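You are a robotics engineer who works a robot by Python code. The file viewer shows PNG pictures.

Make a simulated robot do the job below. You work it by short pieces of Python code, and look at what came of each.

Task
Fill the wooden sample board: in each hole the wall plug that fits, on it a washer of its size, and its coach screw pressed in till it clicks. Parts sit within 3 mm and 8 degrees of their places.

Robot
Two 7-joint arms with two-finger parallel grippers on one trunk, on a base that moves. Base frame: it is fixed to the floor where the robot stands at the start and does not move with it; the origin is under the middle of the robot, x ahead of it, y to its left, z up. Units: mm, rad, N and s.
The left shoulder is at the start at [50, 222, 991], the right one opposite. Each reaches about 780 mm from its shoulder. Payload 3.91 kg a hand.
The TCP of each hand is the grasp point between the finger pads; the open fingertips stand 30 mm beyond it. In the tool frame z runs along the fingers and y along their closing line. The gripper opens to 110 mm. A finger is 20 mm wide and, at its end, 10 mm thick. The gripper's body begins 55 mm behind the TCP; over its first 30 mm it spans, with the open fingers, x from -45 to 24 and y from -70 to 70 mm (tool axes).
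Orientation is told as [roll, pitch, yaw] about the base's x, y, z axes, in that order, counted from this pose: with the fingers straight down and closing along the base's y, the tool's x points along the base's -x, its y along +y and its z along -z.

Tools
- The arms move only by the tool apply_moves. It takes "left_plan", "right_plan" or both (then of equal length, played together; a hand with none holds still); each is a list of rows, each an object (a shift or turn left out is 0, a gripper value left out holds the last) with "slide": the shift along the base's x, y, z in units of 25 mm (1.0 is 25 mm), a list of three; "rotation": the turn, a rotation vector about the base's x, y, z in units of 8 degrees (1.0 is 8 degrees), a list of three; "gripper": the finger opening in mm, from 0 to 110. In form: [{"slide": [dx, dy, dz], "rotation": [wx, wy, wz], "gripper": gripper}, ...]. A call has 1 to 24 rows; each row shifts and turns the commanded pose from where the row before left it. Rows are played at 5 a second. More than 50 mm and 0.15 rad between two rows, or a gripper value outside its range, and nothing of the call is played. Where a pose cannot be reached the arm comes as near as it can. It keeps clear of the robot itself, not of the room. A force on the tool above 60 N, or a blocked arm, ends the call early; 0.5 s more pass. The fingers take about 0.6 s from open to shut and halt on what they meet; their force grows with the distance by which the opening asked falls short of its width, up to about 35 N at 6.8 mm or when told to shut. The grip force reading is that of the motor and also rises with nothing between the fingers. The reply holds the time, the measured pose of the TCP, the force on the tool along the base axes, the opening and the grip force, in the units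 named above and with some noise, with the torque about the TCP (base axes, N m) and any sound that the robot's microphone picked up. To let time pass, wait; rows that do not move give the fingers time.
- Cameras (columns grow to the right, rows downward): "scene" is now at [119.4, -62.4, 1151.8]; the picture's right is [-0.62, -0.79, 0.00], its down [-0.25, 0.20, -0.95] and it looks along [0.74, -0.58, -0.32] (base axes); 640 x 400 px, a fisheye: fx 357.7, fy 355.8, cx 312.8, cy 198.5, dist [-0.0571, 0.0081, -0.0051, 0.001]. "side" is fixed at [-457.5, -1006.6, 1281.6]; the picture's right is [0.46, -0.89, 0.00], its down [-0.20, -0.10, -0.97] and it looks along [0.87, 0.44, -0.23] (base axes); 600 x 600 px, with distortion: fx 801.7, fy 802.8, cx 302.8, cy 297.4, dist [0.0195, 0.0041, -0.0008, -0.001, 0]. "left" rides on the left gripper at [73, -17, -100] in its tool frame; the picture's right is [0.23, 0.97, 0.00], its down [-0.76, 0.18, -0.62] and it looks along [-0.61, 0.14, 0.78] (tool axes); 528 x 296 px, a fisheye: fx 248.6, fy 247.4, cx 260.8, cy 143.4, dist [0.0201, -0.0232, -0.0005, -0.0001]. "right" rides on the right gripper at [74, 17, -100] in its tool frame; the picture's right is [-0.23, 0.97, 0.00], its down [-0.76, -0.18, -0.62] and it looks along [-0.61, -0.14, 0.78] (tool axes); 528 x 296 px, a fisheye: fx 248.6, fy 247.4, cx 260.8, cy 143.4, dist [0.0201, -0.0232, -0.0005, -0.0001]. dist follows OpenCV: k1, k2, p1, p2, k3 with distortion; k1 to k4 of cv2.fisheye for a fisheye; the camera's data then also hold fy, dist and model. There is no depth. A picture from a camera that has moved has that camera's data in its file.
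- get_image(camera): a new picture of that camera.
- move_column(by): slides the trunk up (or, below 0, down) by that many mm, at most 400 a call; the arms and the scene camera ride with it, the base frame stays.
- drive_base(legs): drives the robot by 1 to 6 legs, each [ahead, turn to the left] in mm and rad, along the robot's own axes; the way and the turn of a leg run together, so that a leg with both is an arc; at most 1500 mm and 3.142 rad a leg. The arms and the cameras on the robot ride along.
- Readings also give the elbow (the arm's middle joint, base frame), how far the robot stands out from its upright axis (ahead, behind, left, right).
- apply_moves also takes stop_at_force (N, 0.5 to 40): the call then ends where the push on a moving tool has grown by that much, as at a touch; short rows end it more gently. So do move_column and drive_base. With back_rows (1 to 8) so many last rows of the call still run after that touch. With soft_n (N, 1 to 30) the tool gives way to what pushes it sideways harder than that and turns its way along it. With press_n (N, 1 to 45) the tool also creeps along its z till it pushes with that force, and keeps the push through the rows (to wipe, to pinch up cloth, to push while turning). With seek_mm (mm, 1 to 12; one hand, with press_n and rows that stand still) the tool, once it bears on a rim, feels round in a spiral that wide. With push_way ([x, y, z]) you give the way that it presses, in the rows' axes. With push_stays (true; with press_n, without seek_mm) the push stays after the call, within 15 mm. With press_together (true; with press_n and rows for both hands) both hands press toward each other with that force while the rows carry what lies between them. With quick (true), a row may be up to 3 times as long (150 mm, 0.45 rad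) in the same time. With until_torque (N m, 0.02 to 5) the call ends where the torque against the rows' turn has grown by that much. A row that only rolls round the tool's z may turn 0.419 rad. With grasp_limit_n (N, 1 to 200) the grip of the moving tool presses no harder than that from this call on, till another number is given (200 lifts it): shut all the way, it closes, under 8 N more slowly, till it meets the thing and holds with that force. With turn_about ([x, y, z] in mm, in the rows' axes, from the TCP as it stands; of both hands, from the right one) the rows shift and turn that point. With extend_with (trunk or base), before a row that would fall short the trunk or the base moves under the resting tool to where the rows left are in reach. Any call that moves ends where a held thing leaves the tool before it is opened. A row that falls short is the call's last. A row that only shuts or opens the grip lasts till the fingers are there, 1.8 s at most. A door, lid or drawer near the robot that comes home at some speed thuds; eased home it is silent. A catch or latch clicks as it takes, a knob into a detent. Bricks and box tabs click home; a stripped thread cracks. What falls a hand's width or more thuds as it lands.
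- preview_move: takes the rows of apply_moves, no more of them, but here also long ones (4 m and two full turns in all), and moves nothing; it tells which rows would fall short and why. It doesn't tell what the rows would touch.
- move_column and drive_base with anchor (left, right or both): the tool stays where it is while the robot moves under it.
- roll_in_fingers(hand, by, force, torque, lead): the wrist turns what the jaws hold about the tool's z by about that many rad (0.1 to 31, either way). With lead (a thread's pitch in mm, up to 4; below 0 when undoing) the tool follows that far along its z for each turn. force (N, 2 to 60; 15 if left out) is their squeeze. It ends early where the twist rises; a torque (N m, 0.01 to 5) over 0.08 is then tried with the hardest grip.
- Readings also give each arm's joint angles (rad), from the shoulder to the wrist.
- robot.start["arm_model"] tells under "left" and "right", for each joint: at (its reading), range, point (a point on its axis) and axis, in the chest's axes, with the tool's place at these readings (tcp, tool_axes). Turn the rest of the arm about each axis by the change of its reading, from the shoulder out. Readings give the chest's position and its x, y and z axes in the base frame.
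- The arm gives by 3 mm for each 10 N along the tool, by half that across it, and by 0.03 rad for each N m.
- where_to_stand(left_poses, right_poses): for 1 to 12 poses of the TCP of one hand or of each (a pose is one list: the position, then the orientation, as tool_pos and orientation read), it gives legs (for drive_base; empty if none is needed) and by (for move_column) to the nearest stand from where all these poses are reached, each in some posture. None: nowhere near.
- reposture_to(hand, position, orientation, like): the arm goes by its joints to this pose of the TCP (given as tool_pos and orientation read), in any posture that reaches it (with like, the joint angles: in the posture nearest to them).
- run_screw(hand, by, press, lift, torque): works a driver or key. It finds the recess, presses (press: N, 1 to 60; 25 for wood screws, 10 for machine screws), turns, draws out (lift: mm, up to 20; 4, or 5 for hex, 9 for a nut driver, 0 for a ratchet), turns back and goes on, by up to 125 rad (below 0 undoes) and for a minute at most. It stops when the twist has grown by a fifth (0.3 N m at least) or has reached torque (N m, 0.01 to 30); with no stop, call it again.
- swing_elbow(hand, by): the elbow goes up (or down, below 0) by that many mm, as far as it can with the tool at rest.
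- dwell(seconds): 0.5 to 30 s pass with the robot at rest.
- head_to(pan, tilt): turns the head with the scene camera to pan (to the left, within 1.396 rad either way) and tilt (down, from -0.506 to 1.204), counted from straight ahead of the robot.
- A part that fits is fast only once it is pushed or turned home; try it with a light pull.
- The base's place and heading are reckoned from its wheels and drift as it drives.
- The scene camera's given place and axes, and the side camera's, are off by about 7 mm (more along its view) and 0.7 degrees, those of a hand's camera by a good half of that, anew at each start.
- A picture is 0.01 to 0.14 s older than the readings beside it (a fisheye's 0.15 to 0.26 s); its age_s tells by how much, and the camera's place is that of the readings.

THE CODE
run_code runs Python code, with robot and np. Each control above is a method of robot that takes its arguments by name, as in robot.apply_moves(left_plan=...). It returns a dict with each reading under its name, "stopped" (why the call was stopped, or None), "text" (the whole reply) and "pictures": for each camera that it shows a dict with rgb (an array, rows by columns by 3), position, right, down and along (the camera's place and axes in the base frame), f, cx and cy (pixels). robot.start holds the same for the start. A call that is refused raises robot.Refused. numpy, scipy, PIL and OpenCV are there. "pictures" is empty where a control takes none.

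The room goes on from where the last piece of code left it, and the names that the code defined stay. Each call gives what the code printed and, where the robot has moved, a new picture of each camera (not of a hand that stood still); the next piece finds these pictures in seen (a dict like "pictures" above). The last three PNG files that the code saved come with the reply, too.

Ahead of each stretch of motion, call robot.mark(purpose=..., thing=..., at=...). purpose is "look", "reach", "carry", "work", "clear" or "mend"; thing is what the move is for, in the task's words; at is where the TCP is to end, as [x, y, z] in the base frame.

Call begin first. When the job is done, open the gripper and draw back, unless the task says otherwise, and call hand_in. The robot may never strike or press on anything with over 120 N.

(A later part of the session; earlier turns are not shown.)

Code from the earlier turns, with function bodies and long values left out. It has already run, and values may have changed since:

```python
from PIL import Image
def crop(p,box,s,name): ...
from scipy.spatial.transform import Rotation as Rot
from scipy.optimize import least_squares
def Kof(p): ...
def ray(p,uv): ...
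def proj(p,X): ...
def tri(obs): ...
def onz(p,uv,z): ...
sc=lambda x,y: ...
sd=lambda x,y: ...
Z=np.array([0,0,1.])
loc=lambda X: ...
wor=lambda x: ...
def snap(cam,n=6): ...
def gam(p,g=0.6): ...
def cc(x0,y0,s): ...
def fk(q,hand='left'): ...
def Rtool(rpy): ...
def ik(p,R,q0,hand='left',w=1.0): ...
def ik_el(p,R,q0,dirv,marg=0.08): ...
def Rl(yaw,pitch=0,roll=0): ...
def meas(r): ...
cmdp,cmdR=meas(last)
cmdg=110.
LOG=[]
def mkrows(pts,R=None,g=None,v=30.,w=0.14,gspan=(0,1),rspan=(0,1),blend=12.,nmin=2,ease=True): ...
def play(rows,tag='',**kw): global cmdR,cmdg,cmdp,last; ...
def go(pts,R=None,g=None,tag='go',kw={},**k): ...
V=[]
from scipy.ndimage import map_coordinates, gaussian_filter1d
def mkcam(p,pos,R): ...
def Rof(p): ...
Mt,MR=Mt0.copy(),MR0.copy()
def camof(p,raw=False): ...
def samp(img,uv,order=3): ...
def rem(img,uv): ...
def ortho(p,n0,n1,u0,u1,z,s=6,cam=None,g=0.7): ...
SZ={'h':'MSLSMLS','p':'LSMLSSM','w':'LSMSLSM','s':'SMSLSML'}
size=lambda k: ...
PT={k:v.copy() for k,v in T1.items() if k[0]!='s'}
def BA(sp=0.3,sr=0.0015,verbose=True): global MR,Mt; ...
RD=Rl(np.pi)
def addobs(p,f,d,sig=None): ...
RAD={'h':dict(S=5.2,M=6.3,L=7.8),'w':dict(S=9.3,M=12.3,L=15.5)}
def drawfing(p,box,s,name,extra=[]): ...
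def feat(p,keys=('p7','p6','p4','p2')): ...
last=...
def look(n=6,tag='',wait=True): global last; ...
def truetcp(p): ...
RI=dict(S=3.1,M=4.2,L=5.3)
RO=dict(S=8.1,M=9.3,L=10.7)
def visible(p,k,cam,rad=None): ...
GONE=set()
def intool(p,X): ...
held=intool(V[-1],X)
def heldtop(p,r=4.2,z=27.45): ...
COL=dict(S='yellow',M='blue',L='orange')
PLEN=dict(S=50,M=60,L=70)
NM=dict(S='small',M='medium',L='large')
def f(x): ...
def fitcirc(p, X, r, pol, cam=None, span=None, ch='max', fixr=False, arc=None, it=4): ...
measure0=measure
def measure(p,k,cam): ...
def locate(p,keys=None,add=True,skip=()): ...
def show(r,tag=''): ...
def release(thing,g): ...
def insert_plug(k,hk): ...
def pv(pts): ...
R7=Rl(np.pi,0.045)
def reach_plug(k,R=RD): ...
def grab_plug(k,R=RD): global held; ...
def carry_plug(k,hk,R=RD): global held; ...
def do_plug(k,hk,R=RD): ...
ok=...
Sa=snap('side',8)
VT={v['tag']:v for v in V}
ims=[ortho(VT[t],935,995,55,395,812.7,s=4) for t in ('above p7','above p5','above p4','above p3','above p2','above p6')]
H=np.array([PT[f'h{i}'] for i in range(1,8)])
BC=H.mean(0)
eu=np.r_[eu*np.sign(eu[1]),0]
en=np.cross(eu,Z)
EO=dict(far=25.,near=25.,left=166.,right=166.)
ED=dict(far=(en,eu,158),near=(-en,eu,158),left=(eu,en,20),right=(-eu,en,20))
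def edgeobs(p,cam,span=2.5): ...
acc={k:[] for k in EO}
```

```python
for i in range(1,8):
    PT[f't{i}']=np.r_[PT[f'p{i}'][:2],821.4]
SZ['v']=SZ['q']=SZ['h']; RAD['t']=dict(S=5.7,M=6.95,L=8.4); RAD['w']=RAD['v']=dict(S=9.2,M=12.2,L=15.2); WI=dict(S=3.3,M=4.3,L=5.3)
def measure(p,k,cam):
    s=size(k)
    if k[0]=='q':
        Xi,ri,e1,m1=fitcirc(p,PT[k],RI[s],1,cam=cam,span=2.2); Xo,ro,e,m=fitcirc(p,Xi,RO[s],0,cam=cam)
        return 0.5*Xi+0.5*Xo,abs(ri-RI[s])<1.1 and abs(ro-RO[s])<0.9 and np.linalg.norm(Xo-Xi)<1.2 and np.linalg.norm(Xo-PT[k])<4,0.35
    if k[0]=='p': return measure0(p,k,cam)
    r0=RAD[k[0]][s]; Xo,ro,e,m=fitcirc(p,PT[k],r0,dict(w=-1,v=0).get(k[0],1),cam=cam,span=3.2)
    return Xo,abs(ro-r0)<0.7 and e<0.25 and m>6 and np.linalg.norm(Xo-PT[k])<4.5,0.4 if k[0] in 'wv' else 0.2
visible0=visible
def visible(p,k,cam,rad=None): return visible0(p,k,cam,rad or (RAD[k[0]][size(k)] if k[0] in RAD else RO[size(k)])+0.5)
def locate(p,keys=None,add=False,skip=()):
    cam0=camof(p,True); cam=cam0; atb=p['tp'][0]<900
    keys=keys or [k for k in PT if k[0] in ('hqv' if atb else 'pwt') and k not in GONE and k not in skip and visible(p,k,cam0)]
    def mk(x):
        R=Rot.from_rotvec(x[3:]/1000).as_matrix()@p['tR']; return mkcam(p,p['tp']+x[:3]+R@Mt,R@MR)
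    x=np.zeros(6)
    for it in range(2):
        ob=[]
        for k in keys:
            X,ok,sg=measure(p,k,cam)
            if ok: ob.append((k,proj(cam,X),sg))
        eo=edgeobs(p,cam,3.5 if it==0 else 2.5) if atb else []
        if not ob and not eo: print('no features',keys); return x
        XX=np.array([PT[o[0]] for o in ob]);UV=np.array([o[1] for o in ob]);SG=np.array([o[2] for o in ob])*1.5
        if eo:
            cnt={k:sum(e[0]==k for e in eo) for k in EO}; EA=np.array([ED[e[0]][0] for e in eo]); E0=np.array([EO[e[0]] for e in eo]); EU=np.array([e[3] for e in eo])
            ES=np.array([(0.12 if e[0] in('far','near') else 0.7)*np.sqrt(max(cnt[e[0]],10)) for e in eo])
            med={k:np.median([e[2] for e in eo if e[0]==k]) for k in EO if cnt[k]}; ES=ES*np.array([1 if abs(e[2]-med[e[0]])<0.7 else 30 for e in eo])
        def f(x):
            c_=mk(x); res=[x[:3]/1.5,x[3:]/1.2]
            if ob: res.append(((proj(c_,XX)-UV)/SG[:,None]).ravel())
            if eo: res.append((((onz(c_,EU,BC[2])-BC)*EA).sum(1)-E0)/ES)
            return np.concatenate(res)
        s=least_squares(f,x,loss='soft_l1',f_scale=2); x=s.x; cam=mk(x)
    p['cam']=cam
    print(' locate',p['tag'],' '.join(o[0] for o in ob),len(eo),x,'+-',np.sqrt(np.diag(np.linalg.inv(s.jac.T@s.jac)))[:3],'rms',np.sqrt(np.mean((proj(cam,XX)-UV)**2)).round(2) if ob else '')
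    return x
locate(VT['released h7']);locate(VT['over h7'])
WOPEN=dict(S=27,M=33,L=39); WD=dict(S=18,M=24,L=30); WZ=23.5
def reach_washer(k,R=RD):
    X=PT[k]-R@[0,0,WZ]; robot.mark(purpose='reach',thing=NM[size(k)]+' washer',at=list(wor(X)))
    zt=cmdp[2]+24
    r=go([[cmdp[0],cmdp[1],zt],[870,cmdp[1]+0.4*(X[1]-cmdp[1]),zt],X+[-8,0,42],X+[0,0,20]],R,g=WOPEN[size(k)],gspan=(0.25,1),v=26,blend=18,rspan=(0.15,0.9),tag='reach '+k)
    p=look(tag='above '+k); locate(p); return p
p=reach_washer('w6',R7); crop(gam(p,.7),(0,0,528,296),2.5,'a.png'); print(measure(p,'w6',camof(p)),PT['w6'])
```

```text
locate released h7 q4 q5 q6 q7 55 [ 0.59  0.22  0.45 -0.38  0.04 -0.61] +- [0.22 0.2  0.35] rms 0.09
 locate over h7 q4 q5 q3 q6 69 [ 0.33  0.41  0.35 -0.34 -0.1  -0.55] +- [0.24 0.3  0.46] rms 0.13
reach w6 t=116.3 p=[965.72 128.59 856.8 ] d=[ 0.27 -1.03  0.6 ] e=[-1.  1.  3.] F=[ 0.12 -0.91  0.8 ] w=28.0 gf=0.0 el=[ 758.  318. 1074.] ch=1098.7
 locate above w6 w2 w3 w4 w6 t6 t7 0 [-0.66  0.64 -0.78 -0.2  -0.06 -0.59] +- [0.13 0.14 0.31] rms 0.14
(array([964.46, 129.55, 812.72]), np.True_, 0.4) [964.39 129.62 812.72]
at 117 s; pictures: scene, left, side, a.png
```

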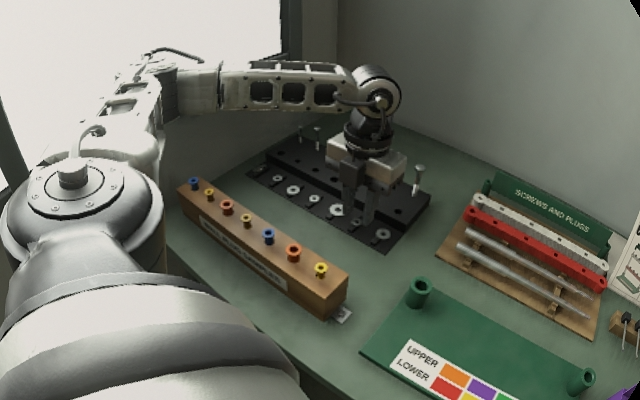

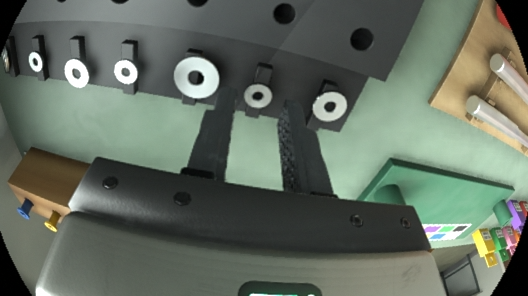

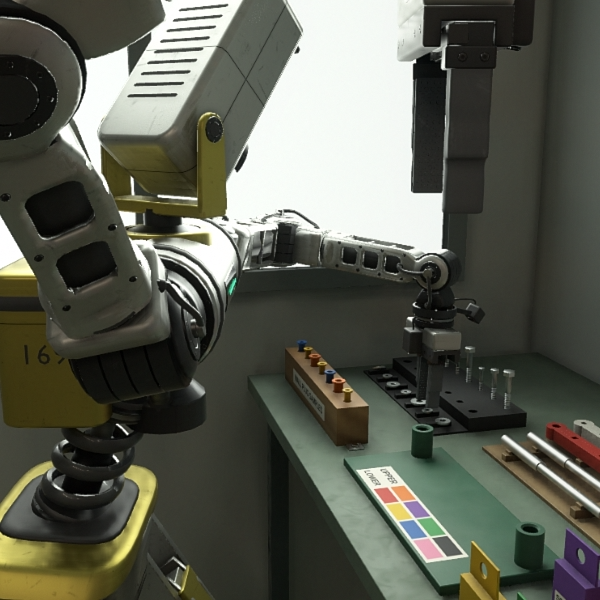

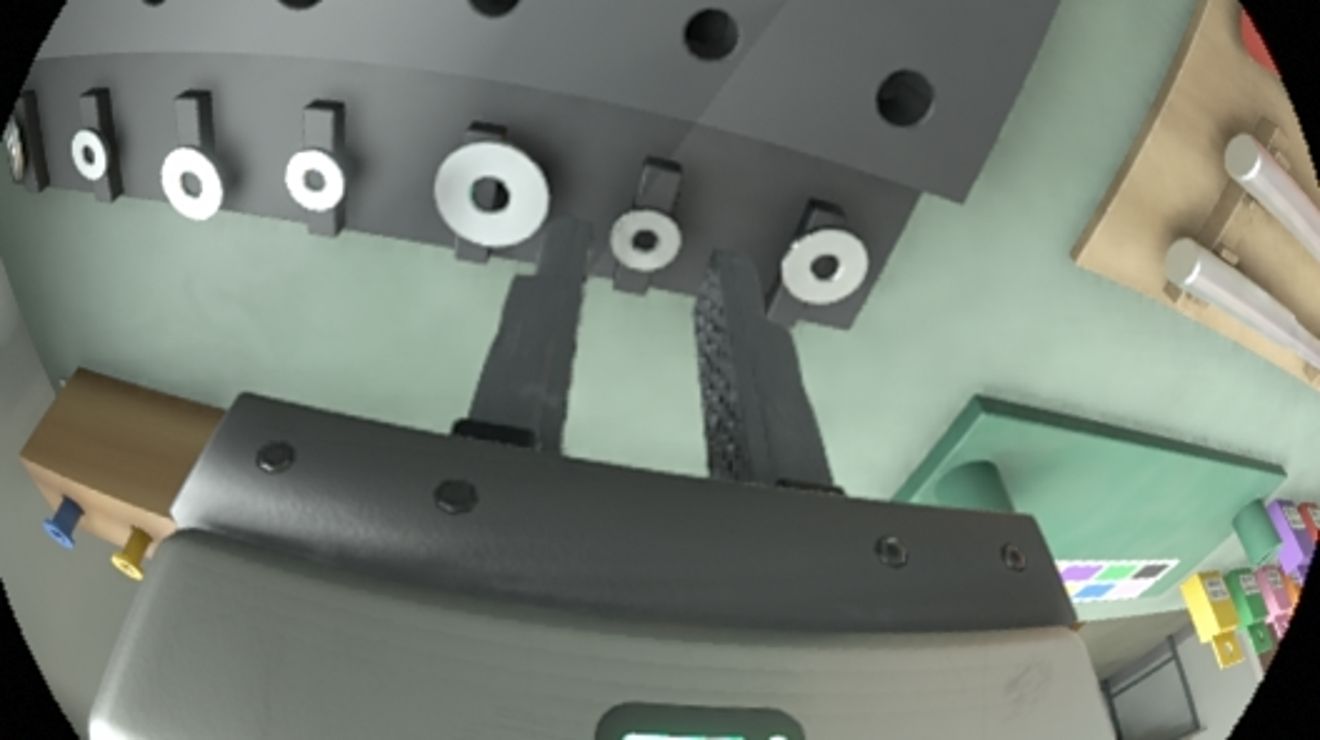

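```python
def heldwasher(p,s,z,R=RD):
    cam=mkcam(p,R@Mt,R@MR); X0=R@[0,0,z]
    Xo,ro,e,m=fitcirc(p,X0,RAD['w'][s],0,cam=cam,span=2.5); Xi,ri,e2,m2=fitcirc(p,Xo,WI[s],0,cam=cam)
    print('  washer in hand',Xo@R,round(ro,2),round(e,2),'bore',Xi@R,round(ri,2),round(e2,2)); return Xo@R
def grab_washer(k,R=RD,g=None):
    global held
    p=V[-1]; tp,tR=truetcp(p); d=PT[k]-R@[0,0,WZ]-tp
    go([cmdp+[d[0],d[1],d[2]*0.45],cmdp+d],g=g,v=7,tag='down')
    r=play([{'gripper':0}],'grip',grasp_limit_n=15); GONE.add(k)
    p=look(tag='grip '+k,wait=False,n=4); locate(p)
    X=measure(p,k,camof(p))[0]; held=intool(p,X); print('held',held,X-PT[k]); heldwasher(p,size(k),held[2],R)
    assert abs(r['left_grip_width']-WD[size(k)])<1.7
def carry_washer(k,i,R=RD):
    assert size(k)==size(f'h{i}')
    h=PT[f'q{i}']+[0,0,5]-R@held; robot.mark(purpose='carry',thing=NM[size(k)]+' washer',at=list(wor(h)))
    rows=mkrows([cmdp+[0,0,30],[905,cmdp[1]+0.5*(h[1]-cmdp[1]),h[2]+16],[835,h[1]+0.05*(cmdp[1]-h[1]),h[2]+22],h+[0,0,16],h+[0,0,7]],v=24,blend=22)
    t=robot.preview_move(left_plan=rows)['text']; assert t.startswith('every'),t
    r=play(rows,'carry')
    p=look(tag=f'washer over {i}'); locate(p,skip=[f'q{i}']); heldwasher(p,size(k),held[2],R); tp,tR=truetcp(p); print('washer rel plug',tp+tR@held-PT[f'q{i}']); return p
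grab_washer('w6',R7,24.5); pg=V[-1]; p=carry_washer('w6',7,R7)
crop(np.hstack([gam(pg,.7)[65:145,215:305],gam(p,.7)[65:145,215:305]]),(0,0,180,80),8,'a.png')
```

```text
down t=117.9 p=[966.85 130.   837.2 ] d=[ 1.22 -0.09  0.63] e=[-1. -0.  1.] F=[0.05 0.36 0.  ] w=25.1 gf=0.0 el=[ 757.  319. 1069.] ch=1098.7
grip t=118.9 p=[966.85 130.   837.1 ] d=[ 1.22 -0.09  0.53] e=[1. 0. 1.] F=[0.15 0.09 0.2 ] w=17.2 gf=12.2 el=[ 757.  319. 1069.] ch=1098.7
 locate grip w6 w2 w3 w4 w5 w7 t6 t7 0 [-1.21 -0.26 -1.08  0.13  0.02 -0.12] +- [0.12 0.12 0.25] rms 0.12
held [-0.24  0.09 23.33] [-0.05  0.05  0.  ]
  washer in hand [-0.24  0.09 23.34] 9.02 0.26 bore [-0.33  0.21 23.35] 3.61 0.21
carry t=121.5 p=[812.87  85.07 910.6 ] d=[-0.4   0.12 -0.12] e=[1. 0. 3.] F=[-0.42 -0.16  1.  ] w=17.2 gf=12.3 el=[ 706.  349. 1095.] ch=1098.7
 locate washer over 7 q4 q5 q6 57 [ 0.73 -0.43 -0.35 -0.02 -0.06  0.19] +- [0.25 0.29 0.44] rms 0.1
  washer in hand [-0.24 -0.13 23.34] 9.02 0.45 bore [-0.19 -0.   23.34] 3.35 0.34
washer rel plug [ 0.54 -0.2  11.73]
at 122 s; pictures: scene, left, side, a.png
```

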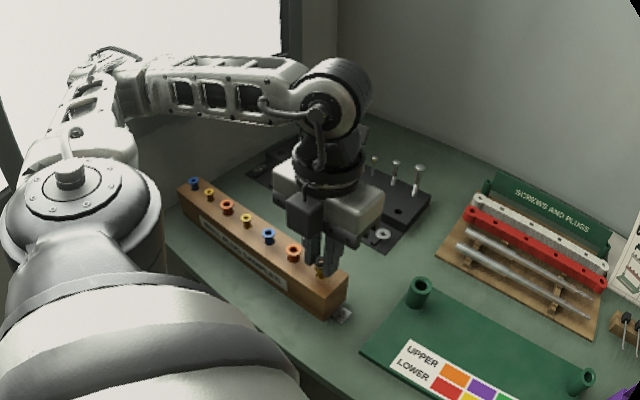

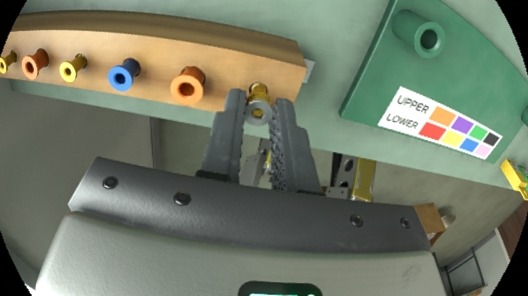

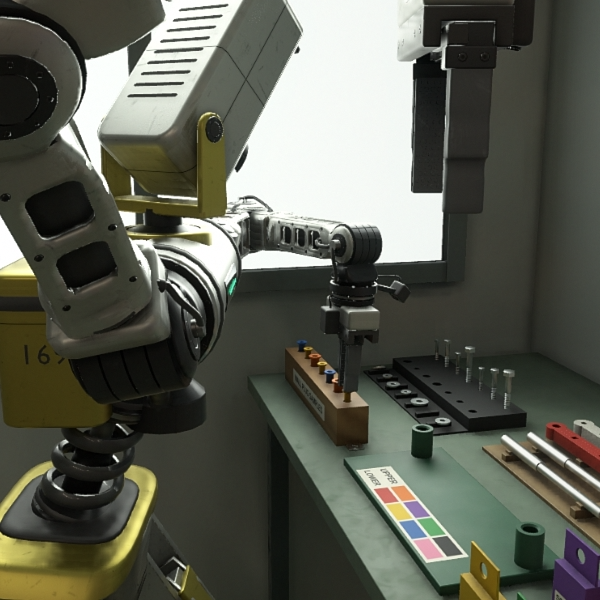

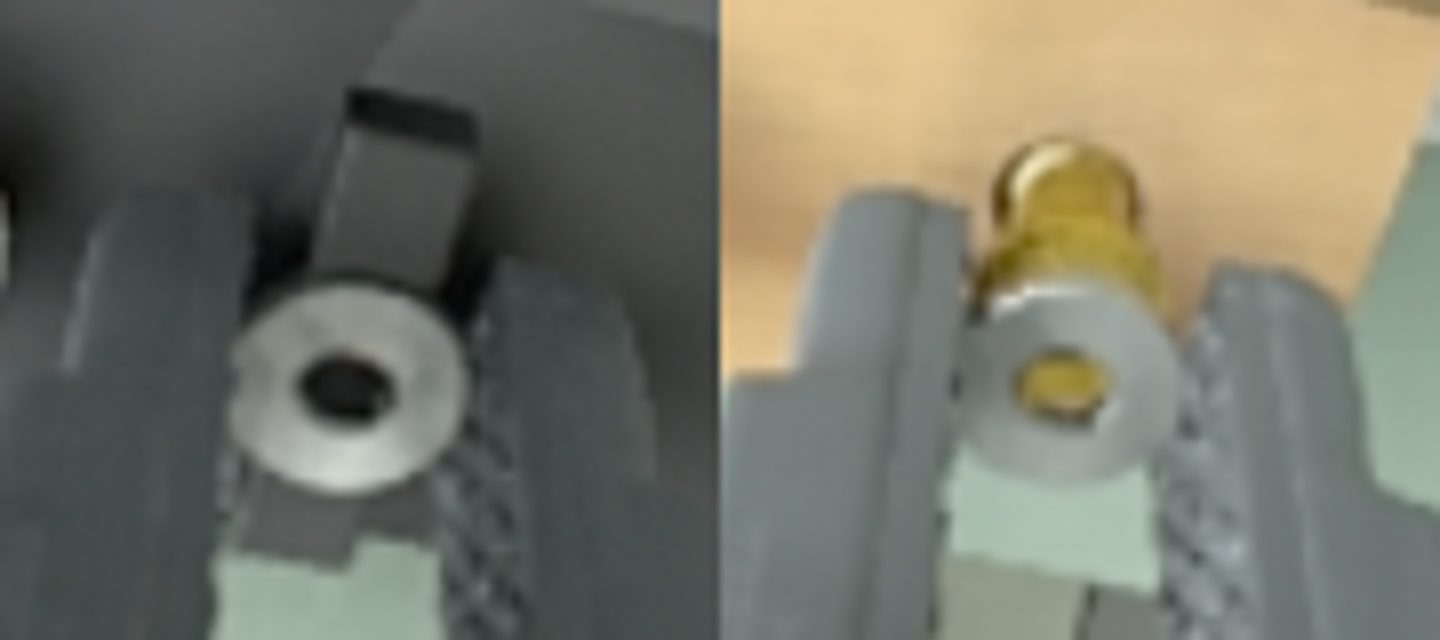

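```python
WT=5.0
def set_washer(k,i,R=RD,over=2.0):
    tp,tR=truetcp(V[-1]); d=PT[f'q{i}']+[0,0,WT]-(tp+tR@held)
    r=go([cmdp+[d[0],d[1],-2],cmdp+[d[0],d[1],d[2]-over]],v=2.2,blend=1,kw=dict(stop_at_force=2.5),tag='set')
    p=look(tag=f'washer on {i}'); print('F',loc(last['left_mean force'])); locate(p,skip=[f'q{i}']); heldwasher(p,size(k),held[2],R); tp,tR=truetcp(p); e=tp+tR@held-PT[f'q{i}']; print('washer rel plug',e); return e
e=set_washer('w6',7,R7,3.0)
crop(gam(V[-1],.7),(205,55,315,145),8,'a.png')
```

```text
set t=124.0 p=[813.97  85.69 901.  ] d=[1.24 0.55 0.01] e=[1. 0. 3.] F=[ 0.45 -0.4   1.  ] w=17.2 gf=11.7 el=[ 704.  348. 1091.] ch=1098.6
   > stopped in row 7 (left hand): the force on the tool changed by as much as was asked; the commanded pose now lies on the row's line, as far along as the tool got
F [0.37 0.11 0.42]
 locate washer on 7 q4 q5 q6 55 [-0.53 -0.34  1.41  0.01  0.02  0.02] +- [0.25 0.28 0.43] rms 0.13
  washer in hand [-0.35  0.66 23.35] 9.36 0.38 bore [ 0.03 -0.13 23.33] 3.31 0.26
washer rel plug [0.25 0.36 3.69]
at 125 s; pictures: scene, left, side, a.png
```

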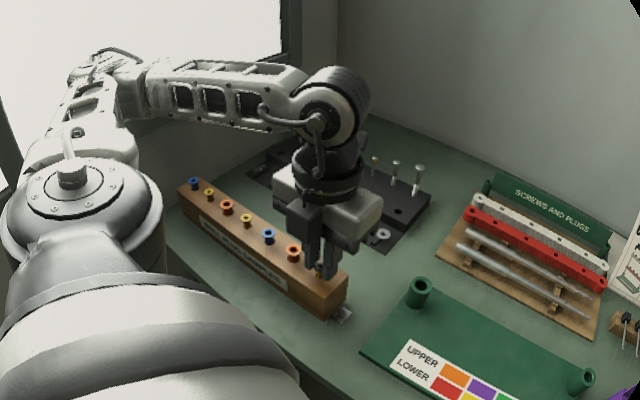

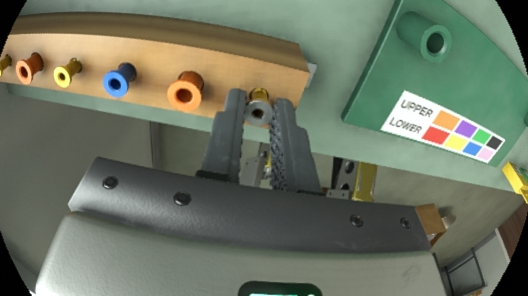

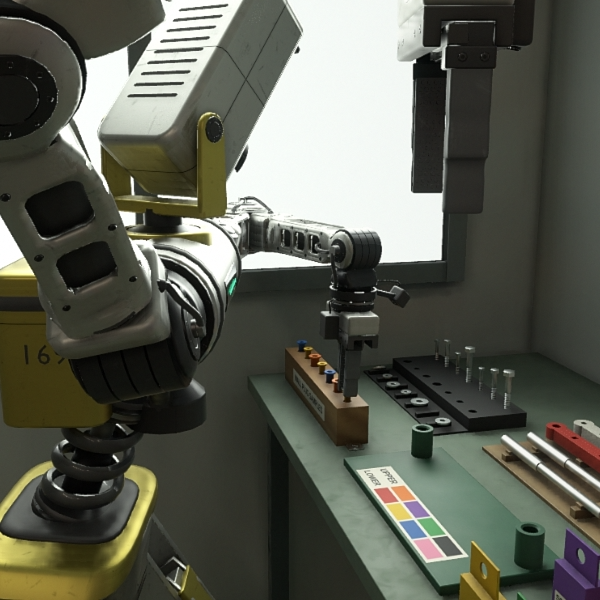

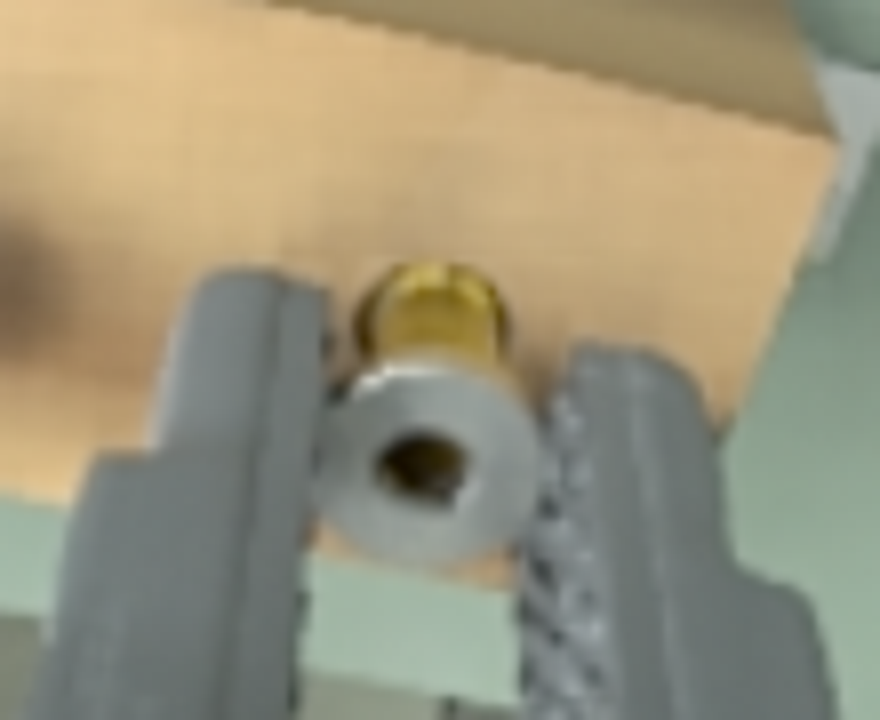

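```python
WT=3.8; WOPEN=dict(S=26,M=32,L=38)
def finish_washer(k,i,e):
    release(NM[size(k)]+' washer',WOPEN[size(k)]); GONE.add(f'q{i}'); PT[f'v{i}']=PT[f'q{i}']+[e[0],e[1],WT]
    p=look(tag=f'washer released {i}',wait=False); locate(p,skip=[f'v{i}']); X,ok,_=measure(p,f'v{i}',camof(p)); print('placed',X-PT[f'q{i}'],ok)
    if ok: PT[f'v{i}']=X
    return p
p7=finish_washer('w6',7,e)
reach_washer('w5'); grab_washer('w5'); carry_washer('w5',6); e=set_washer('w5',6,over=2.5)
ims=[gam(p7,.7)[65:155,205:315],gam(V[-1],.7)[65:155,205:315]]
crop(np.hstack(ims),(0,0,220,90),6,'a.png')
```

```text
open t=125.1 p=[814.04  85.63 901.  ] d=[ 0.07 -0.07  0.  ] e=[1. 0. 1.] F=[-0.31  0.45 -0.15] w=26.1 gf=0.1 el=[ 704.  348. 1091.] ch=1098.7
 locate washer released 7 q4 q5 q6 56 [-0.49 -0.39  1.37 -0.05 -0.01 -0.07] +- [0.25 0.28 0.42] rms 0.13
placed [0.61 0.53 3.8 ] False
reach w5 t=127.7 p=[967.34 171.8  857.4 ] d=[-1.44  0.55  1.  ] e=[4. 8. 3.] F=[ 0.28  0.16 -0.7 ] w=38.3 gf=0.1 el=[ 731.  335. 1077.] ch=1098.7
 locate above w5 w2 w3 w4 w5 w7 t5 t6 t7 0 [ 0.43 -1.35  0.17 -0.01  0.01 -0.61] +- [0.12 0.14 0.26] rms 0.13
down t=129.8 p=[970.14 171.03 836.3 ] d=[ 0.06 -1.04  1.28] e=[4. 5. 2.] F=[-0.09  0.35 -0.2 ] w=38.3 gf=0.0 el=[ 737.  332. 1071.] ch=1098.7
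grip t=130.7 p=[970.14 171.03 836.  ] d=[ 0.06 -1.04  0.98] e=[4. 5. 2.] F=[ 0.07 -0.05  0.12] w=29.5 gf=13.6 el=[ 737.  332. 1071.] ch=1098.7
 locate grip w5 w2 w3 w4 w7 t5 t6 t7 0 [-1.   -0.07 -0.32 -0.03  0.04 -0.74] +- [0.1  0.12 0.22] rms 0.12
held [-0.15 -0.04 22.78] [ 0.1  -0.16  0.  ]
  washer in hand [-0.15 -0.03 22.78] 14.97 0.22 bore [ 0.26 -0.13 22.78] 5.26 0.16
carry t=133.5 p=[812.39 130.43 911.5 ] d=[-0.24 -0.33  1.16] e=[4. 5. 2.] F=[ 0.15 -0.13 -1.2 ] w=29.1 gf=13.3 el=[ 649.  366. 1107.] ch=1098.8
 locate washer over 6 q2 q4 q5 q3 72 [-0.46 -0.67  0.65 -0.69 -0.14 -0.97] +- [0.2  0.27 0.37] rms 0.13
  washer in hand [ 0.13 -0.28 22.78] 15.03 0.28 bore [ 0.2  -0.12 22.78] 5.34 0.14
washer rel plug [-0.6  -0.84 13.91]
set t=136.1 p=[811.07 129.87 901.6 ] d=[-2.15 -1.74  3.87] e=[4. 5. 2.] F=[-0.25  0.62 -0.2 ] w=29.1 gf=13.4 el=[ 649.  366. 1113.] ch=1098.8
   > stopped in row 8 (left hand): the force on the tool changed by as much as was asked; the commanded pose now lies on the row's line, as far along as the tool got
F [0.25 0.08 0.34]
 locate washer on 6 q4 q5 q3 68 [ 0.66  0.51  0.6  -0.83 -0.12 -1.21] +- [0.2  0.26 0.38] rms 0.13
  washer in hand [ 0.15 -0.36 22.78] 15.1 0.27 bore [ 0.34 -0.06 22.78] 5.18 0.12
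washer rel plug [-1.01 -0.31  3.76]
at 137 s; pictures: scene, left, side, a.png
```

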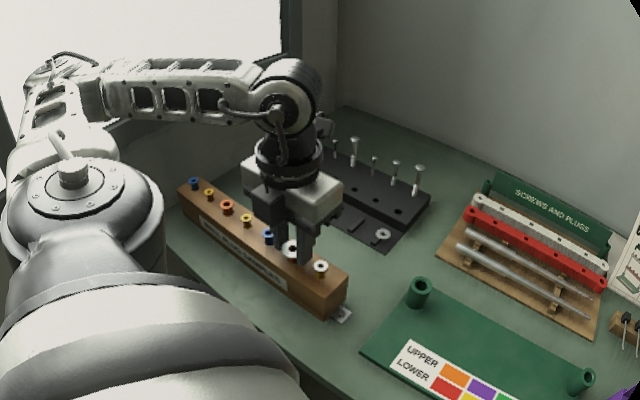

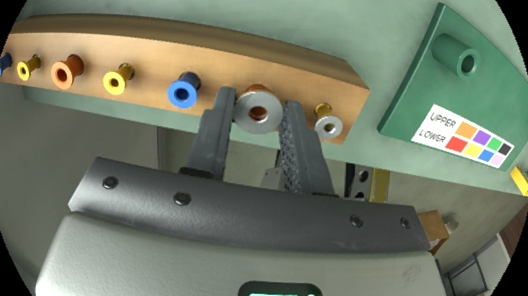

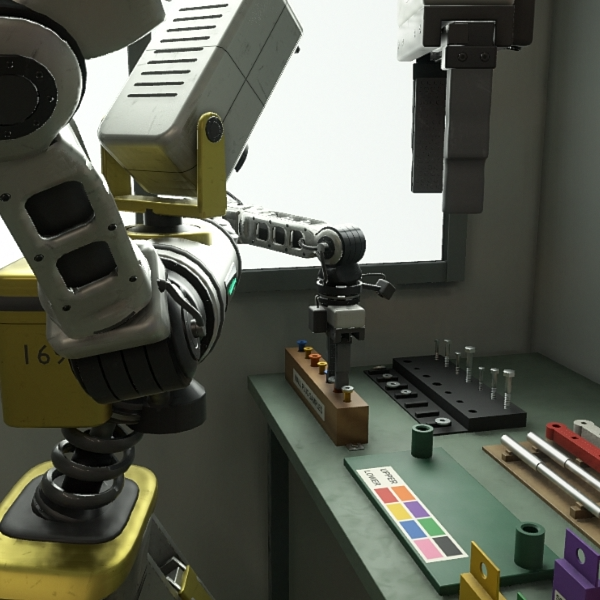

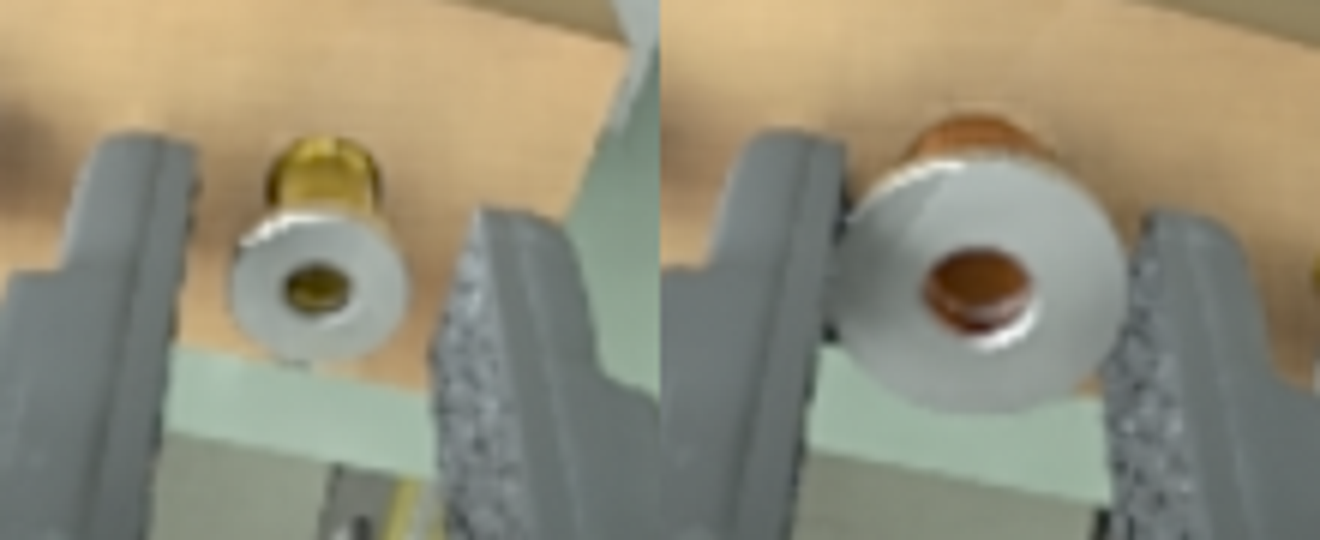

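```python
def nudge_washer(k,i,e,R=RD):
    r=go([cmdp+[-e[0],-e[1],0]],v=2,tag='nudge')
    p=look(tag=f'washer on {i}'); locate(p,skip=[f'q{i}']); tp,tR=truetcp(p); e=tp+tR@held-PT[f'q{i}']; print('washer rel plug',e,'F',loc(last['left_mean force'])); return e
e=nudge_washer('w5',6,e)
crop(gam(V[-1],.7),(205,55,315,145),8,'a.png')
```

```text
nudge t=137.0 p=[814.27 131.03 902.1 ] d=[2.19 0.85 0.5 ] e=[3. 9. 1.] F=[-0.88  0.52  0.4 ] w=29.1 gf=13.0 el=[ 647.  363. 1111.] ch=1098.8
 locate washer on 6 q2 q4 q5 q3 68 [-1.09 -0.57  0.28 -0.62 -0.12 -1.08] +- [0.2  0.26 0.35] rms 0.15
washer rel plug [ 0.44 -0.27  4.04] F [-0.48 -0.09  0.05]
at 138 s; pictures: scene, side, a.png
```

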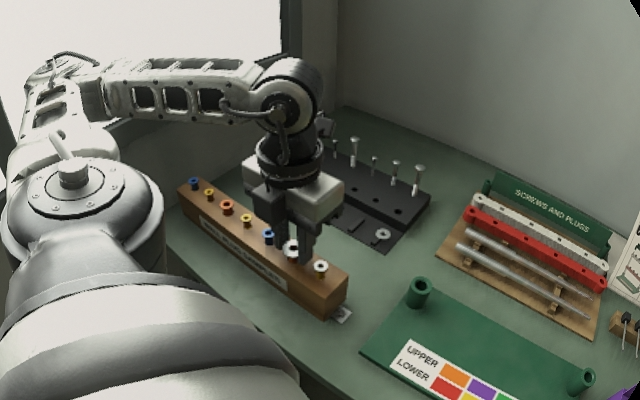

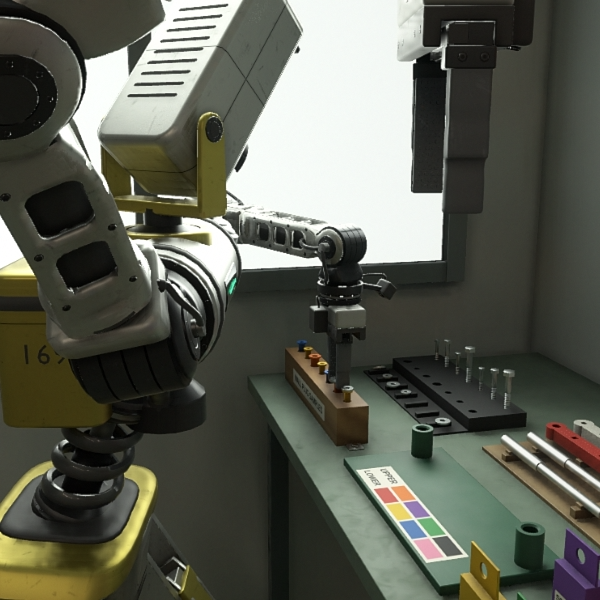

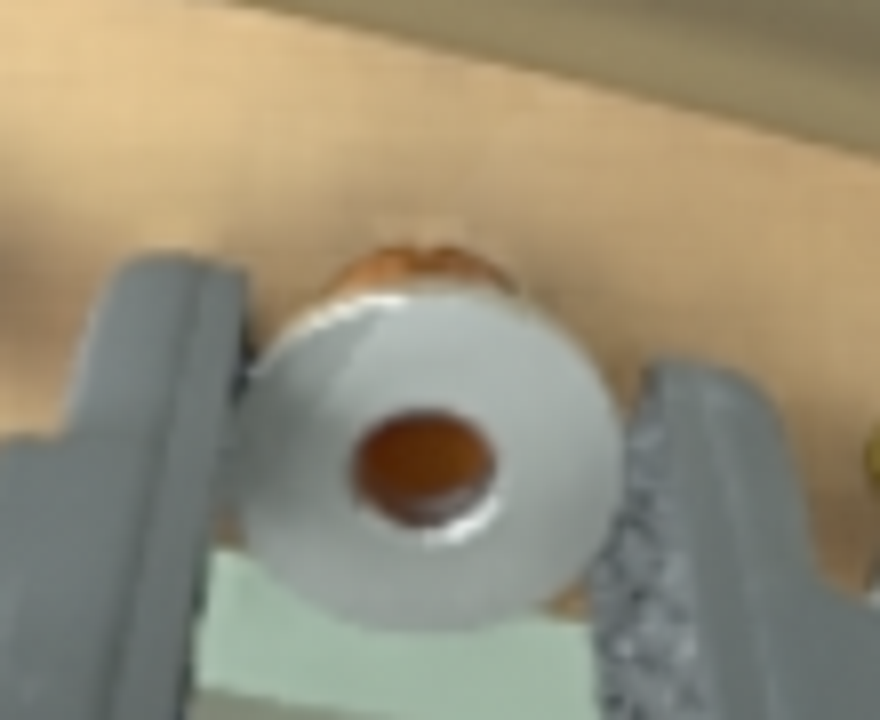

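```python
cmdp=np.array([813.7,131.3,901.8])
def play(rows,tag='',**kw):
    global last,cmdp,cmdR,cmdg
    r=robot.apply_moves(left_plan=rows,**kw); last=r
    for row in rows:
        cmdp=cmdp+loc(row.get('slide',[0,0,0]))*25; cmdR=Rot.from_rotvec(loc(row.get('rotation',[0,0,0]))*np.radians(8)).as_matrix()@cmdR; cmdg=row.get('gripper',cmdg)
    show(r,tag); LOG.append((tag,cmdp.copy(),cmdR.copy(),{k:v for k,v in r.items() if k!='pictures'}))
    m=meas(r)[0]
    if r['stopped'] and 'stop_at_force' in kw and np.linalg.norm((m-cmdp)[:2])<4: cmdp=np.r_[cmdp[:2],m[2]]
    elif r['stopped'] or 'press_n' in kw or 'soft_n' in kw: cmdp=m
    if r['stopped'] and not kw: raise RuntimeError(r['stopped'])
    return r
def do_washer(k,i,R=RD,g=None):
    global e
    reach_washer(k,R); grab_washer(k,R,g); carry_washer(k,i,R); e=set_washer(k,i,R,over=2.5)
    if np.linalg.norm(e[:2])>0.85 and abs(e[2]-WT)<1: e=nudge_washer(k,i,e*0.85,R)
    ok=np.linalg.norm(e[:2])<=0.85 and abs(e[2]-WT)<1
    if ok: finish_washer(k,i,e)
    return ok
finish_washer('w5',6,e); ims=[V[-1]]
ok=do_washer('w7',5); ims.append(V[-1])
if ok: ok=do_washer('w4',4); ims.append(V[-1])
print(ok); crop(np.hstack([gam(v,.7)[65:155,215:305] for v in ims]),(0,0,90*len(ims),90),5,'a.png')
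```

```text
open t=138.1 p=[814.34 130.96 902.1 ] d=[ 0.64 -0.34  0.3 ] e=[3. 8. 2.] F=[-0.07  0.28 -0.06] w=38.3 gf=0.0 el=[ 649.  369. 1112.] ch=1098.8
 locate washer released 6 q2 q4 q3 67 [-1.11 -0.63  0.12 -0.56 -0.21 -0.83] +- [0.2  0.34 0.37] rms 0.19
placed [ 0.15 -0.17  3.8 ] False
reach w7 t=140.8 p=[968.23  79.51 856.8 ] d=[-0.56 -0.24  0.67] e=[ 3. -2.  3.] F=[-0.51  0.19  0.9 ] w=31.4 gf=0.1 el=[ 783.  300. 1060.] ch=1100.5
 locate above w7 w3 w4 w7 t7 0 [-0.48 -0.51 -0.12 -0.04  0.   -0.11] +- [0.18 0.16 0.47] rms 0.08
down t=142.3 p=[968.44  79.45 835.7 ] d=[-1.45 -0.98  0.42] e=[ 1. -2.  3.] F=[-0.55 -0.31 -0.4 ] w=31.4 gf=0.1 el=[ 784.  300. 1050.] ch=1100.6
grip t=143.1 p=[968.37  79.52 835.7 ] d=[-1.53 -0.92  0.42] e=[ 3. -2.  3.] F=[-0.11 -0.09  0.08] w=23.4 gf=12.0 el=[ 784.  300. 1050.] ch=1100.6
 locate grip w7 w3 w4 t7 0 [ 0.77 -0.24 -0.7  -0.06 -0.01 -0.04] +- [0.17 0.15 0.45] rms 0.05
held [-0.38  0.12 22.37] [ 0.02 -0.53  0.  ]
  washer in hand [-0.38  0.13 22.37] 12.12 0.21 bore [-0.2   0.09 22.37] 4.32 0.31
carry t=145.9 p=[812.6  177.46 911.5 ] d=[-0.57 -0.    1.3 ] e=[ 3. -2.  3.] F=[-0.08  0.21  0.3 ] w=23.3 gf=14.0 el=[ 600.  373. 1122.] ch=1099.3
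 locate washer over 5 q2 q4 q1 q3 75 [-0.72 -0.18 -0.87 -0.4  -0.05 -0.84] +- [0.18 0.26 0.33] rms 0.1
  washer in hand [-0.33  0.14 22.37] 12.02 0.42 bore [-0.03 -0.03 22.37] 4.28 0.23
washer rel plug [-1.38 -0.27 12.42]
set t=148.6 p=[815.27 177.88 900.1 ] d=[0.72 0.15 1.03] e=[ 3. -2.  3.] F=[-0.11 -0.57 -0.1 ] w=23.3 gf=13.2 el=[ 603.  371. 1125.] ch=1099.3
   > stopped in row 8 (left hand): the force on the tool changed by as much as was asked; the commanded pose now lies on the row's line, as far along as the tool got
F [0.15 0.69 0.01]
 locate washer on 5 q2 q4 q1 q3 70 [-1.24 -0.25  1.13 -0.47 -0.06 -0.84] +- [0.19 0.26 0.33] rms 0.14
  washer in hand [-0.12 -0.04 22.37] 12.11 0.41 bore [-0.01 -0.03 22.37] 4.19 0.21
washer rel plug [0.91 0.22 3.03]
nudge t=149.5 p=[812.06 177.01 901.6 ] d=[-1.71 -0.54  1.5 ] e=[ 3. -2.  3.] F=[ 0.34  0.23 -0.4 ] w=23.3 gf=13.5 el=[ 602.  370. 1125.] ch=1099.3
 locate washer on 5 q2 q4 q1 q3 70 [ 1.27 -0.11 -0.22 -0.37 -0.13 -0.75] +- [0.19 0.26 0.33] rms 0.13
washer rel plug [ 0.13 -0.44  3.08] F [-0.21 -0.01 -0.15]
open t=150.6 p=[811.99 177.07 901.5 ] d=[-1.79 -0.48  1.4 ] e=[ 3. -2.  3.] F=[-0.18 -0.04  0.07] w=32.3 gf=0.1 el=[ 602.  370. 1125.] ch=1099.3
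 locate washer released 5 q2 q4 q1 q3 71 [ 1.27 -0.17 -0.19 -0.32 -0.11 -0.81] +- [0.19 0.26 0.33] rms 0.16
placed [ 0.87 -0.3   3.8 ] False
reach w4 t=153.0 p=[965.16 221.11 856.1 ] d=[ 0.06 -0.45 -0.05] e=[-0.  4.  2.] F=[-0.3   0.27 -0.4 ] w=25.7 gf=0.2 el=[ 707.  347. 1088.] ch=1099.3
 locate above w4 w2 w3 w4 t5 t6 t7 0 [-0.04  0.05 -0.08  0.14  0.01 -0.31] +- [0.14 0.19 0.27] rms 0.08
down t=154.8 p=[964.86 221.52 837.2 ] d=[-0.57 -0.53  1.13] e=[-0.  4.  4.] F=[-0.21 -0.08  0.7 ] w=25.7 gf=0.1 el=[ 711.  348. 1083.] ch=1099.3
grip t=155.7 p=[965.   221.52 837.  ] d=[-0.43 -0.52  0.93] e=[-0.  4.  4.] F=[ 0.12 -0.01  0.12] w=17.4 gf=13.8 el=[ 711.  348. 1083.] ch=1099.3
 locate grip w4 w2 w3 t7 0 [-0.25  0.32 -0.39 -0.22 -0.08 -0.69] +- [0.21 0.26 0.28] rms 0.18
held [ 0.34  0.17 23.96] [-0.1   0.12  0.  ]
  washer in hand [ 0.34  0.17 23.96] 8.98 0.2 bore [ 0.39  0.2  23.96] 3.61 0.13
carry t=158.3 p=[810.31 223.79 913.  ] d=[-2.45  0.53  1.28] e=[-0.  4.  4.] F=[-0.31  0.55 -0.2 ] w=17.2 gf=13.1 el=[ 562.  366. 1136.] ch=1099.5
 locate washer over 4 q2 q1 q3 78 [ 0.55 -0.45 -0.83 -0.37 -0.08 -1.4 ] +- [0.19 0.27 0.34] rms 0.15
  washer in hand [ 0.25  0.2  23.96] 8.88 0.43 bore [ 0.92  0.13 23.96] 3.3 0.2
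washer rel plug [-1.72  0.23 12.65]
set t=160.5 p=[812.69 222.85 908.1 ] d=[-1.79 -0.18  7.73] e=[-0.  4.  4.] F=[-0.49 -0.1   0.8 ] w=17.2 gf=13.3 el=[ 568.  372. 1132.] ch=1099.4
   > stopped in row 6 (left hand): the force on the tool changed by as much as was asked; the commanded pose now lies on the row's line, as far along as the tool got
F [ 0.03 -0.37  0.14]
 locate washer on 4 q2 q1 q3 v6 79 [ 1.23 -0.17  0.12 -0.42 -0.11 -1.41] +- [0.17 0.24 0.29] rms 0.41
  washer in hand [ 0.63  0.01 23.96] 8.9 0.4 bore [ 1.09  0.18 23.96] 3.11 0.24
washer rel plug [ 1.07 -0.58  8.5 ]
False
at 161 s; pictures: scene, left, side, a.png
```

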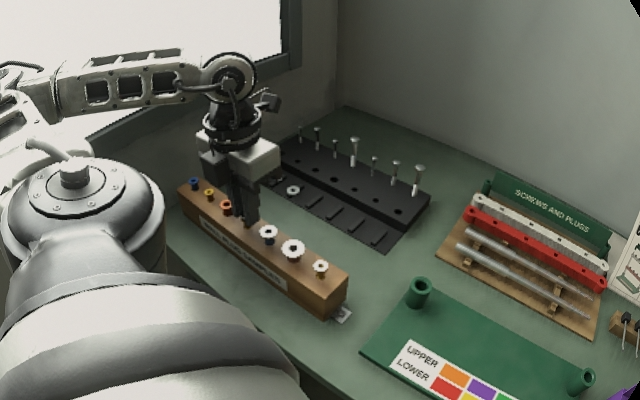

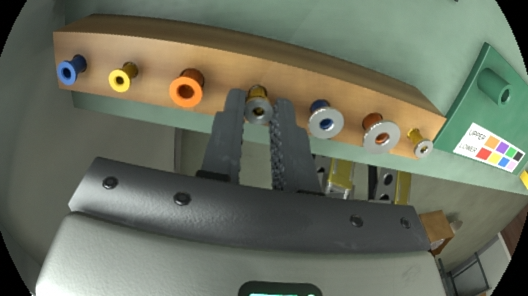

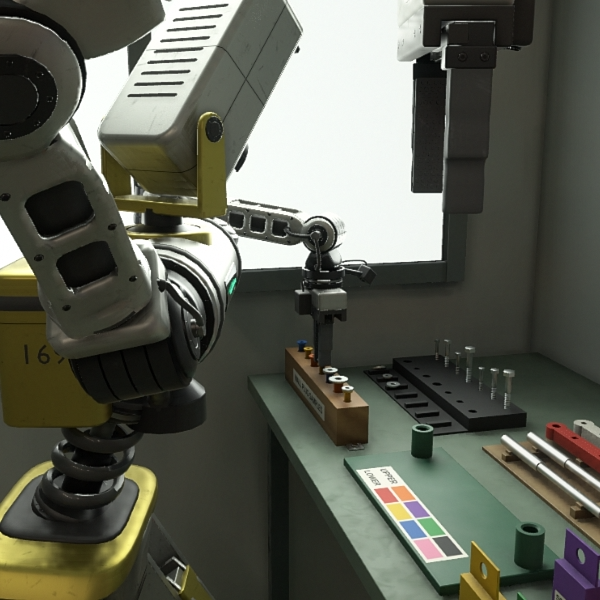

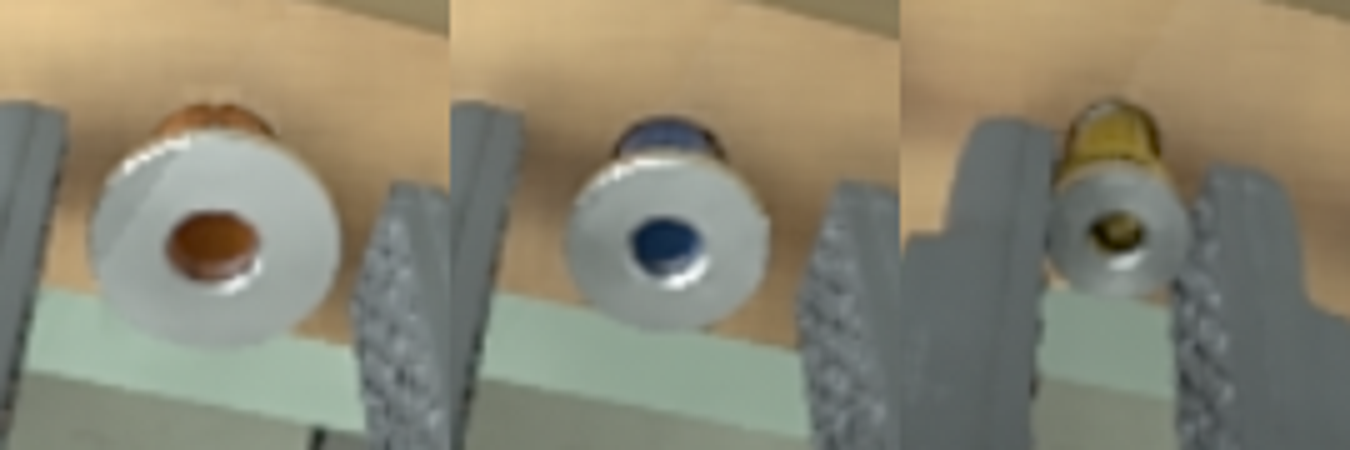

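```python
WT=3.5
def set_washer(k,i,R=RD,over=0.9):
    tp,tR=truetcp(V[-1]); d=PT[f'q{i}']+[0,0,WT]-(tp+tR@held); d[:2]*=0.7
    r=go([cmdp+[d[0],d[1],-2],cmdp+[d[0],d[1],d[2]-over]],v=2.5,blend=1,kw=dict(stop_at_force=7),tag='set')
    p=look(tag=f'washer on {i}'); print('F',loc(last['left_mean force'])); locate(p,skip=[f'q{i}']); heldwasher(p,size(k),held[2],R); tp,tR=truetcp(p); e=tp+tR@held-PT[f'q{i}']; print('washer rel plug',e); return e
def do_washer(k,i,R=RD,g=None,start=0):
    global e
    if start<1: reach_washer(k,R); grab_washer(k,R,g)
    if start<2: carry_washer(k,i,R)
    e=set_washer(k,i,R)
    if np.linalg.norm(e[:2])>0.85 and abs(e[2]-WT)<1: e=nudge_washer(k,i,e*0.85,R)
    ok=np.linalg.norm(e[:2])<=0.85 and abs(e[2]-WT)<0.9
    if ok: finish_washer(k,i,e)
    return ok
ok=do_washer('w4',4,start=2); ims=[V[-1]]
if ok: ok=do_washer('w2',2); ims.append(V[-1])
print(ok); crop(np.hstack([gam(v,.7)[65:155,215:305] for v in ims]),(0,0,90*len(ims),90),6,'a.png')
VT={v['tag']:v for v in V}
if 'above w2' in VT: crop(gam(VT['above w2'],.6),(130,20,330,140),7,'b.png')
```

```text
set t=162.2 p=[812.42 224.04 902.5 ] d=[-1.31  0.6   0.3 ] e=[-0.  2.  4.] F=[-0.77 -0.25  2.7 ] w=17.2 gf=13.4 el=[ 569.  365. 1134.] ch=1099.5
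F [ 0.15 -0.01  1.88]
 locate washer on 4 q2 q1 q3 v7 v5 76 [ 0.68 -1.07  0.41 -0.75 -0.24 -2.03] +- [0.15 0.21 0.25] rms 0.33
  washer in hand [ 0.67 -0.78 23.96] 9.49 0.34 bore [ 0.79 -0.06 23.96] 3.26 0.18
washer rel plug [ 0.37 -0.32  3.19]
open t=163.2 p=[813.8  223.34 901.3 ] d=[ 0.07 -0.11 -0.9 ] e=[2. 2. 4.] F=[0.25 0.14 0.8 ] w=26.5 gf=0.0 el=[ 568.  366. 1133.] ch=1099.4
 locate washer released 4 q2 q1 q3 v6 76 [-0.57 -0.51  0.67 -0.72 -0.   -1.56] +- [0.17 0.24 0.28] rms 0.37
placed [ 0.45 -0.5   3.5 ] False
reach w2 t=165.7 p=[963.23 314.33 857.1 ] d=[-2.77  0.92  0.68] e=[2. 6. 4.] F=[ 0.24 -0.48  0.4 ] w=26.5 gf=0.0 el=[ 684.  355. 1096.] ch=1099.4
 locate above w2 w2 t4 t5 t6 t7 0 [ 0.89 -1.14 -1.06  0.15 -0.04 -0.47] +- [0.2  0.34 0.39] rms 0.13
down t=167.4 p=[967.88 313.37 837.  ] d=[-0.11 -0.68  0.41] e=[2. 2. 4.] F=[-0.24  0.48 -0.3 ] w=26.5 gf=0.1 el=[ 689.  357. 1093.] ch=1099.4
grip t=168.4 p=[967.97 313.02 836.8 ] d=[-0.02 -1.03  0.21] e=[2. 4. 4.] F=[ 0.21 -0.    0.17] w=17.0 gf=13.5 el=[ 689.  357. 1093.] ch=1099.4
 locate grip w2 t2 t3 t4 t5 t6 t7 0 [-0.8   0.44 -0.65  0.09  0.03 -0.41] +- [0.11 0.16 0.29] rms 0.11
held [-1.22  0.   23.24] [-0.13  0.1   0.  ]
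  washer in hand [-1.22  0.01 23.24] 9.07 0.36 bore [-1.09 -0.04 23.24] 3.25 0.18
carry t=171.1 p=[815.02 314.53 911.5 ] d=[-0.34  0.09  0.22] e=[2. 4. 2.] F=[-0.03  0.56 -0.6 ] w=17.0 gf=13.5 el=[ 531.  363. 1142.] ch=1100.5
 locate washer over 2 q1 q3 v5 85 [-1.16 -0.18 -0.07 -0.23 -0.04 -1.72] +- [0.19 0.24 0.33] rms 0.34
  washer in hand [-1.11  0.05 23.24] 9.02 0.4 bore [-1.09  0.35 23.24] 3.62 0.33
washer rel plug [-1.3  -0.18 12.45]
set t=173.2 p=[815.72 314.71 903.5 ] d=[-0.55  0.15  2.07] e=[2. 2. 4.] F=[ 0.19 -0.84  2.4 ] w=17.0 gf=13.6 el=[ 536.  363. 1140.] ch=1100.5
F [-0.03 -0.36  1.01]
 locate washer on 2 q1 q3 v6 v5 v4 82 [ 0.15  0.06 -1.09 -0.16 -0.05 -1.45] +- [0.18 0.22 0.29] rms 0.35
  washer in hand [-1.09 -0.04 23.24] 9.13 0.4 bore [-1.14  0.24 23.24] 3.45 0.32
washer rel plug [0.49 0.31 3.13]
open t=174.4 p=[815.72 314.57 903.4 ] d=[-0.55  0.01  0.9 ] e=[2. 4. 4.] F=[ 0.07  0.07 -0.8 ] w=26.3 gf=0.1 el=[ 536.  363. 1140.] ch=1100.4
 locate washer released 2 q1 v6 v5 v4 82 [ 0.23 -0.02 -0.98 -0.06 -0.01 -1.66] +- [0.19 0.25 0.29] rms 0.3
placed [0.73 0.42 3.5 ] False
True
at 174 s; pictures: scene, left, side, a.png, b.png
```

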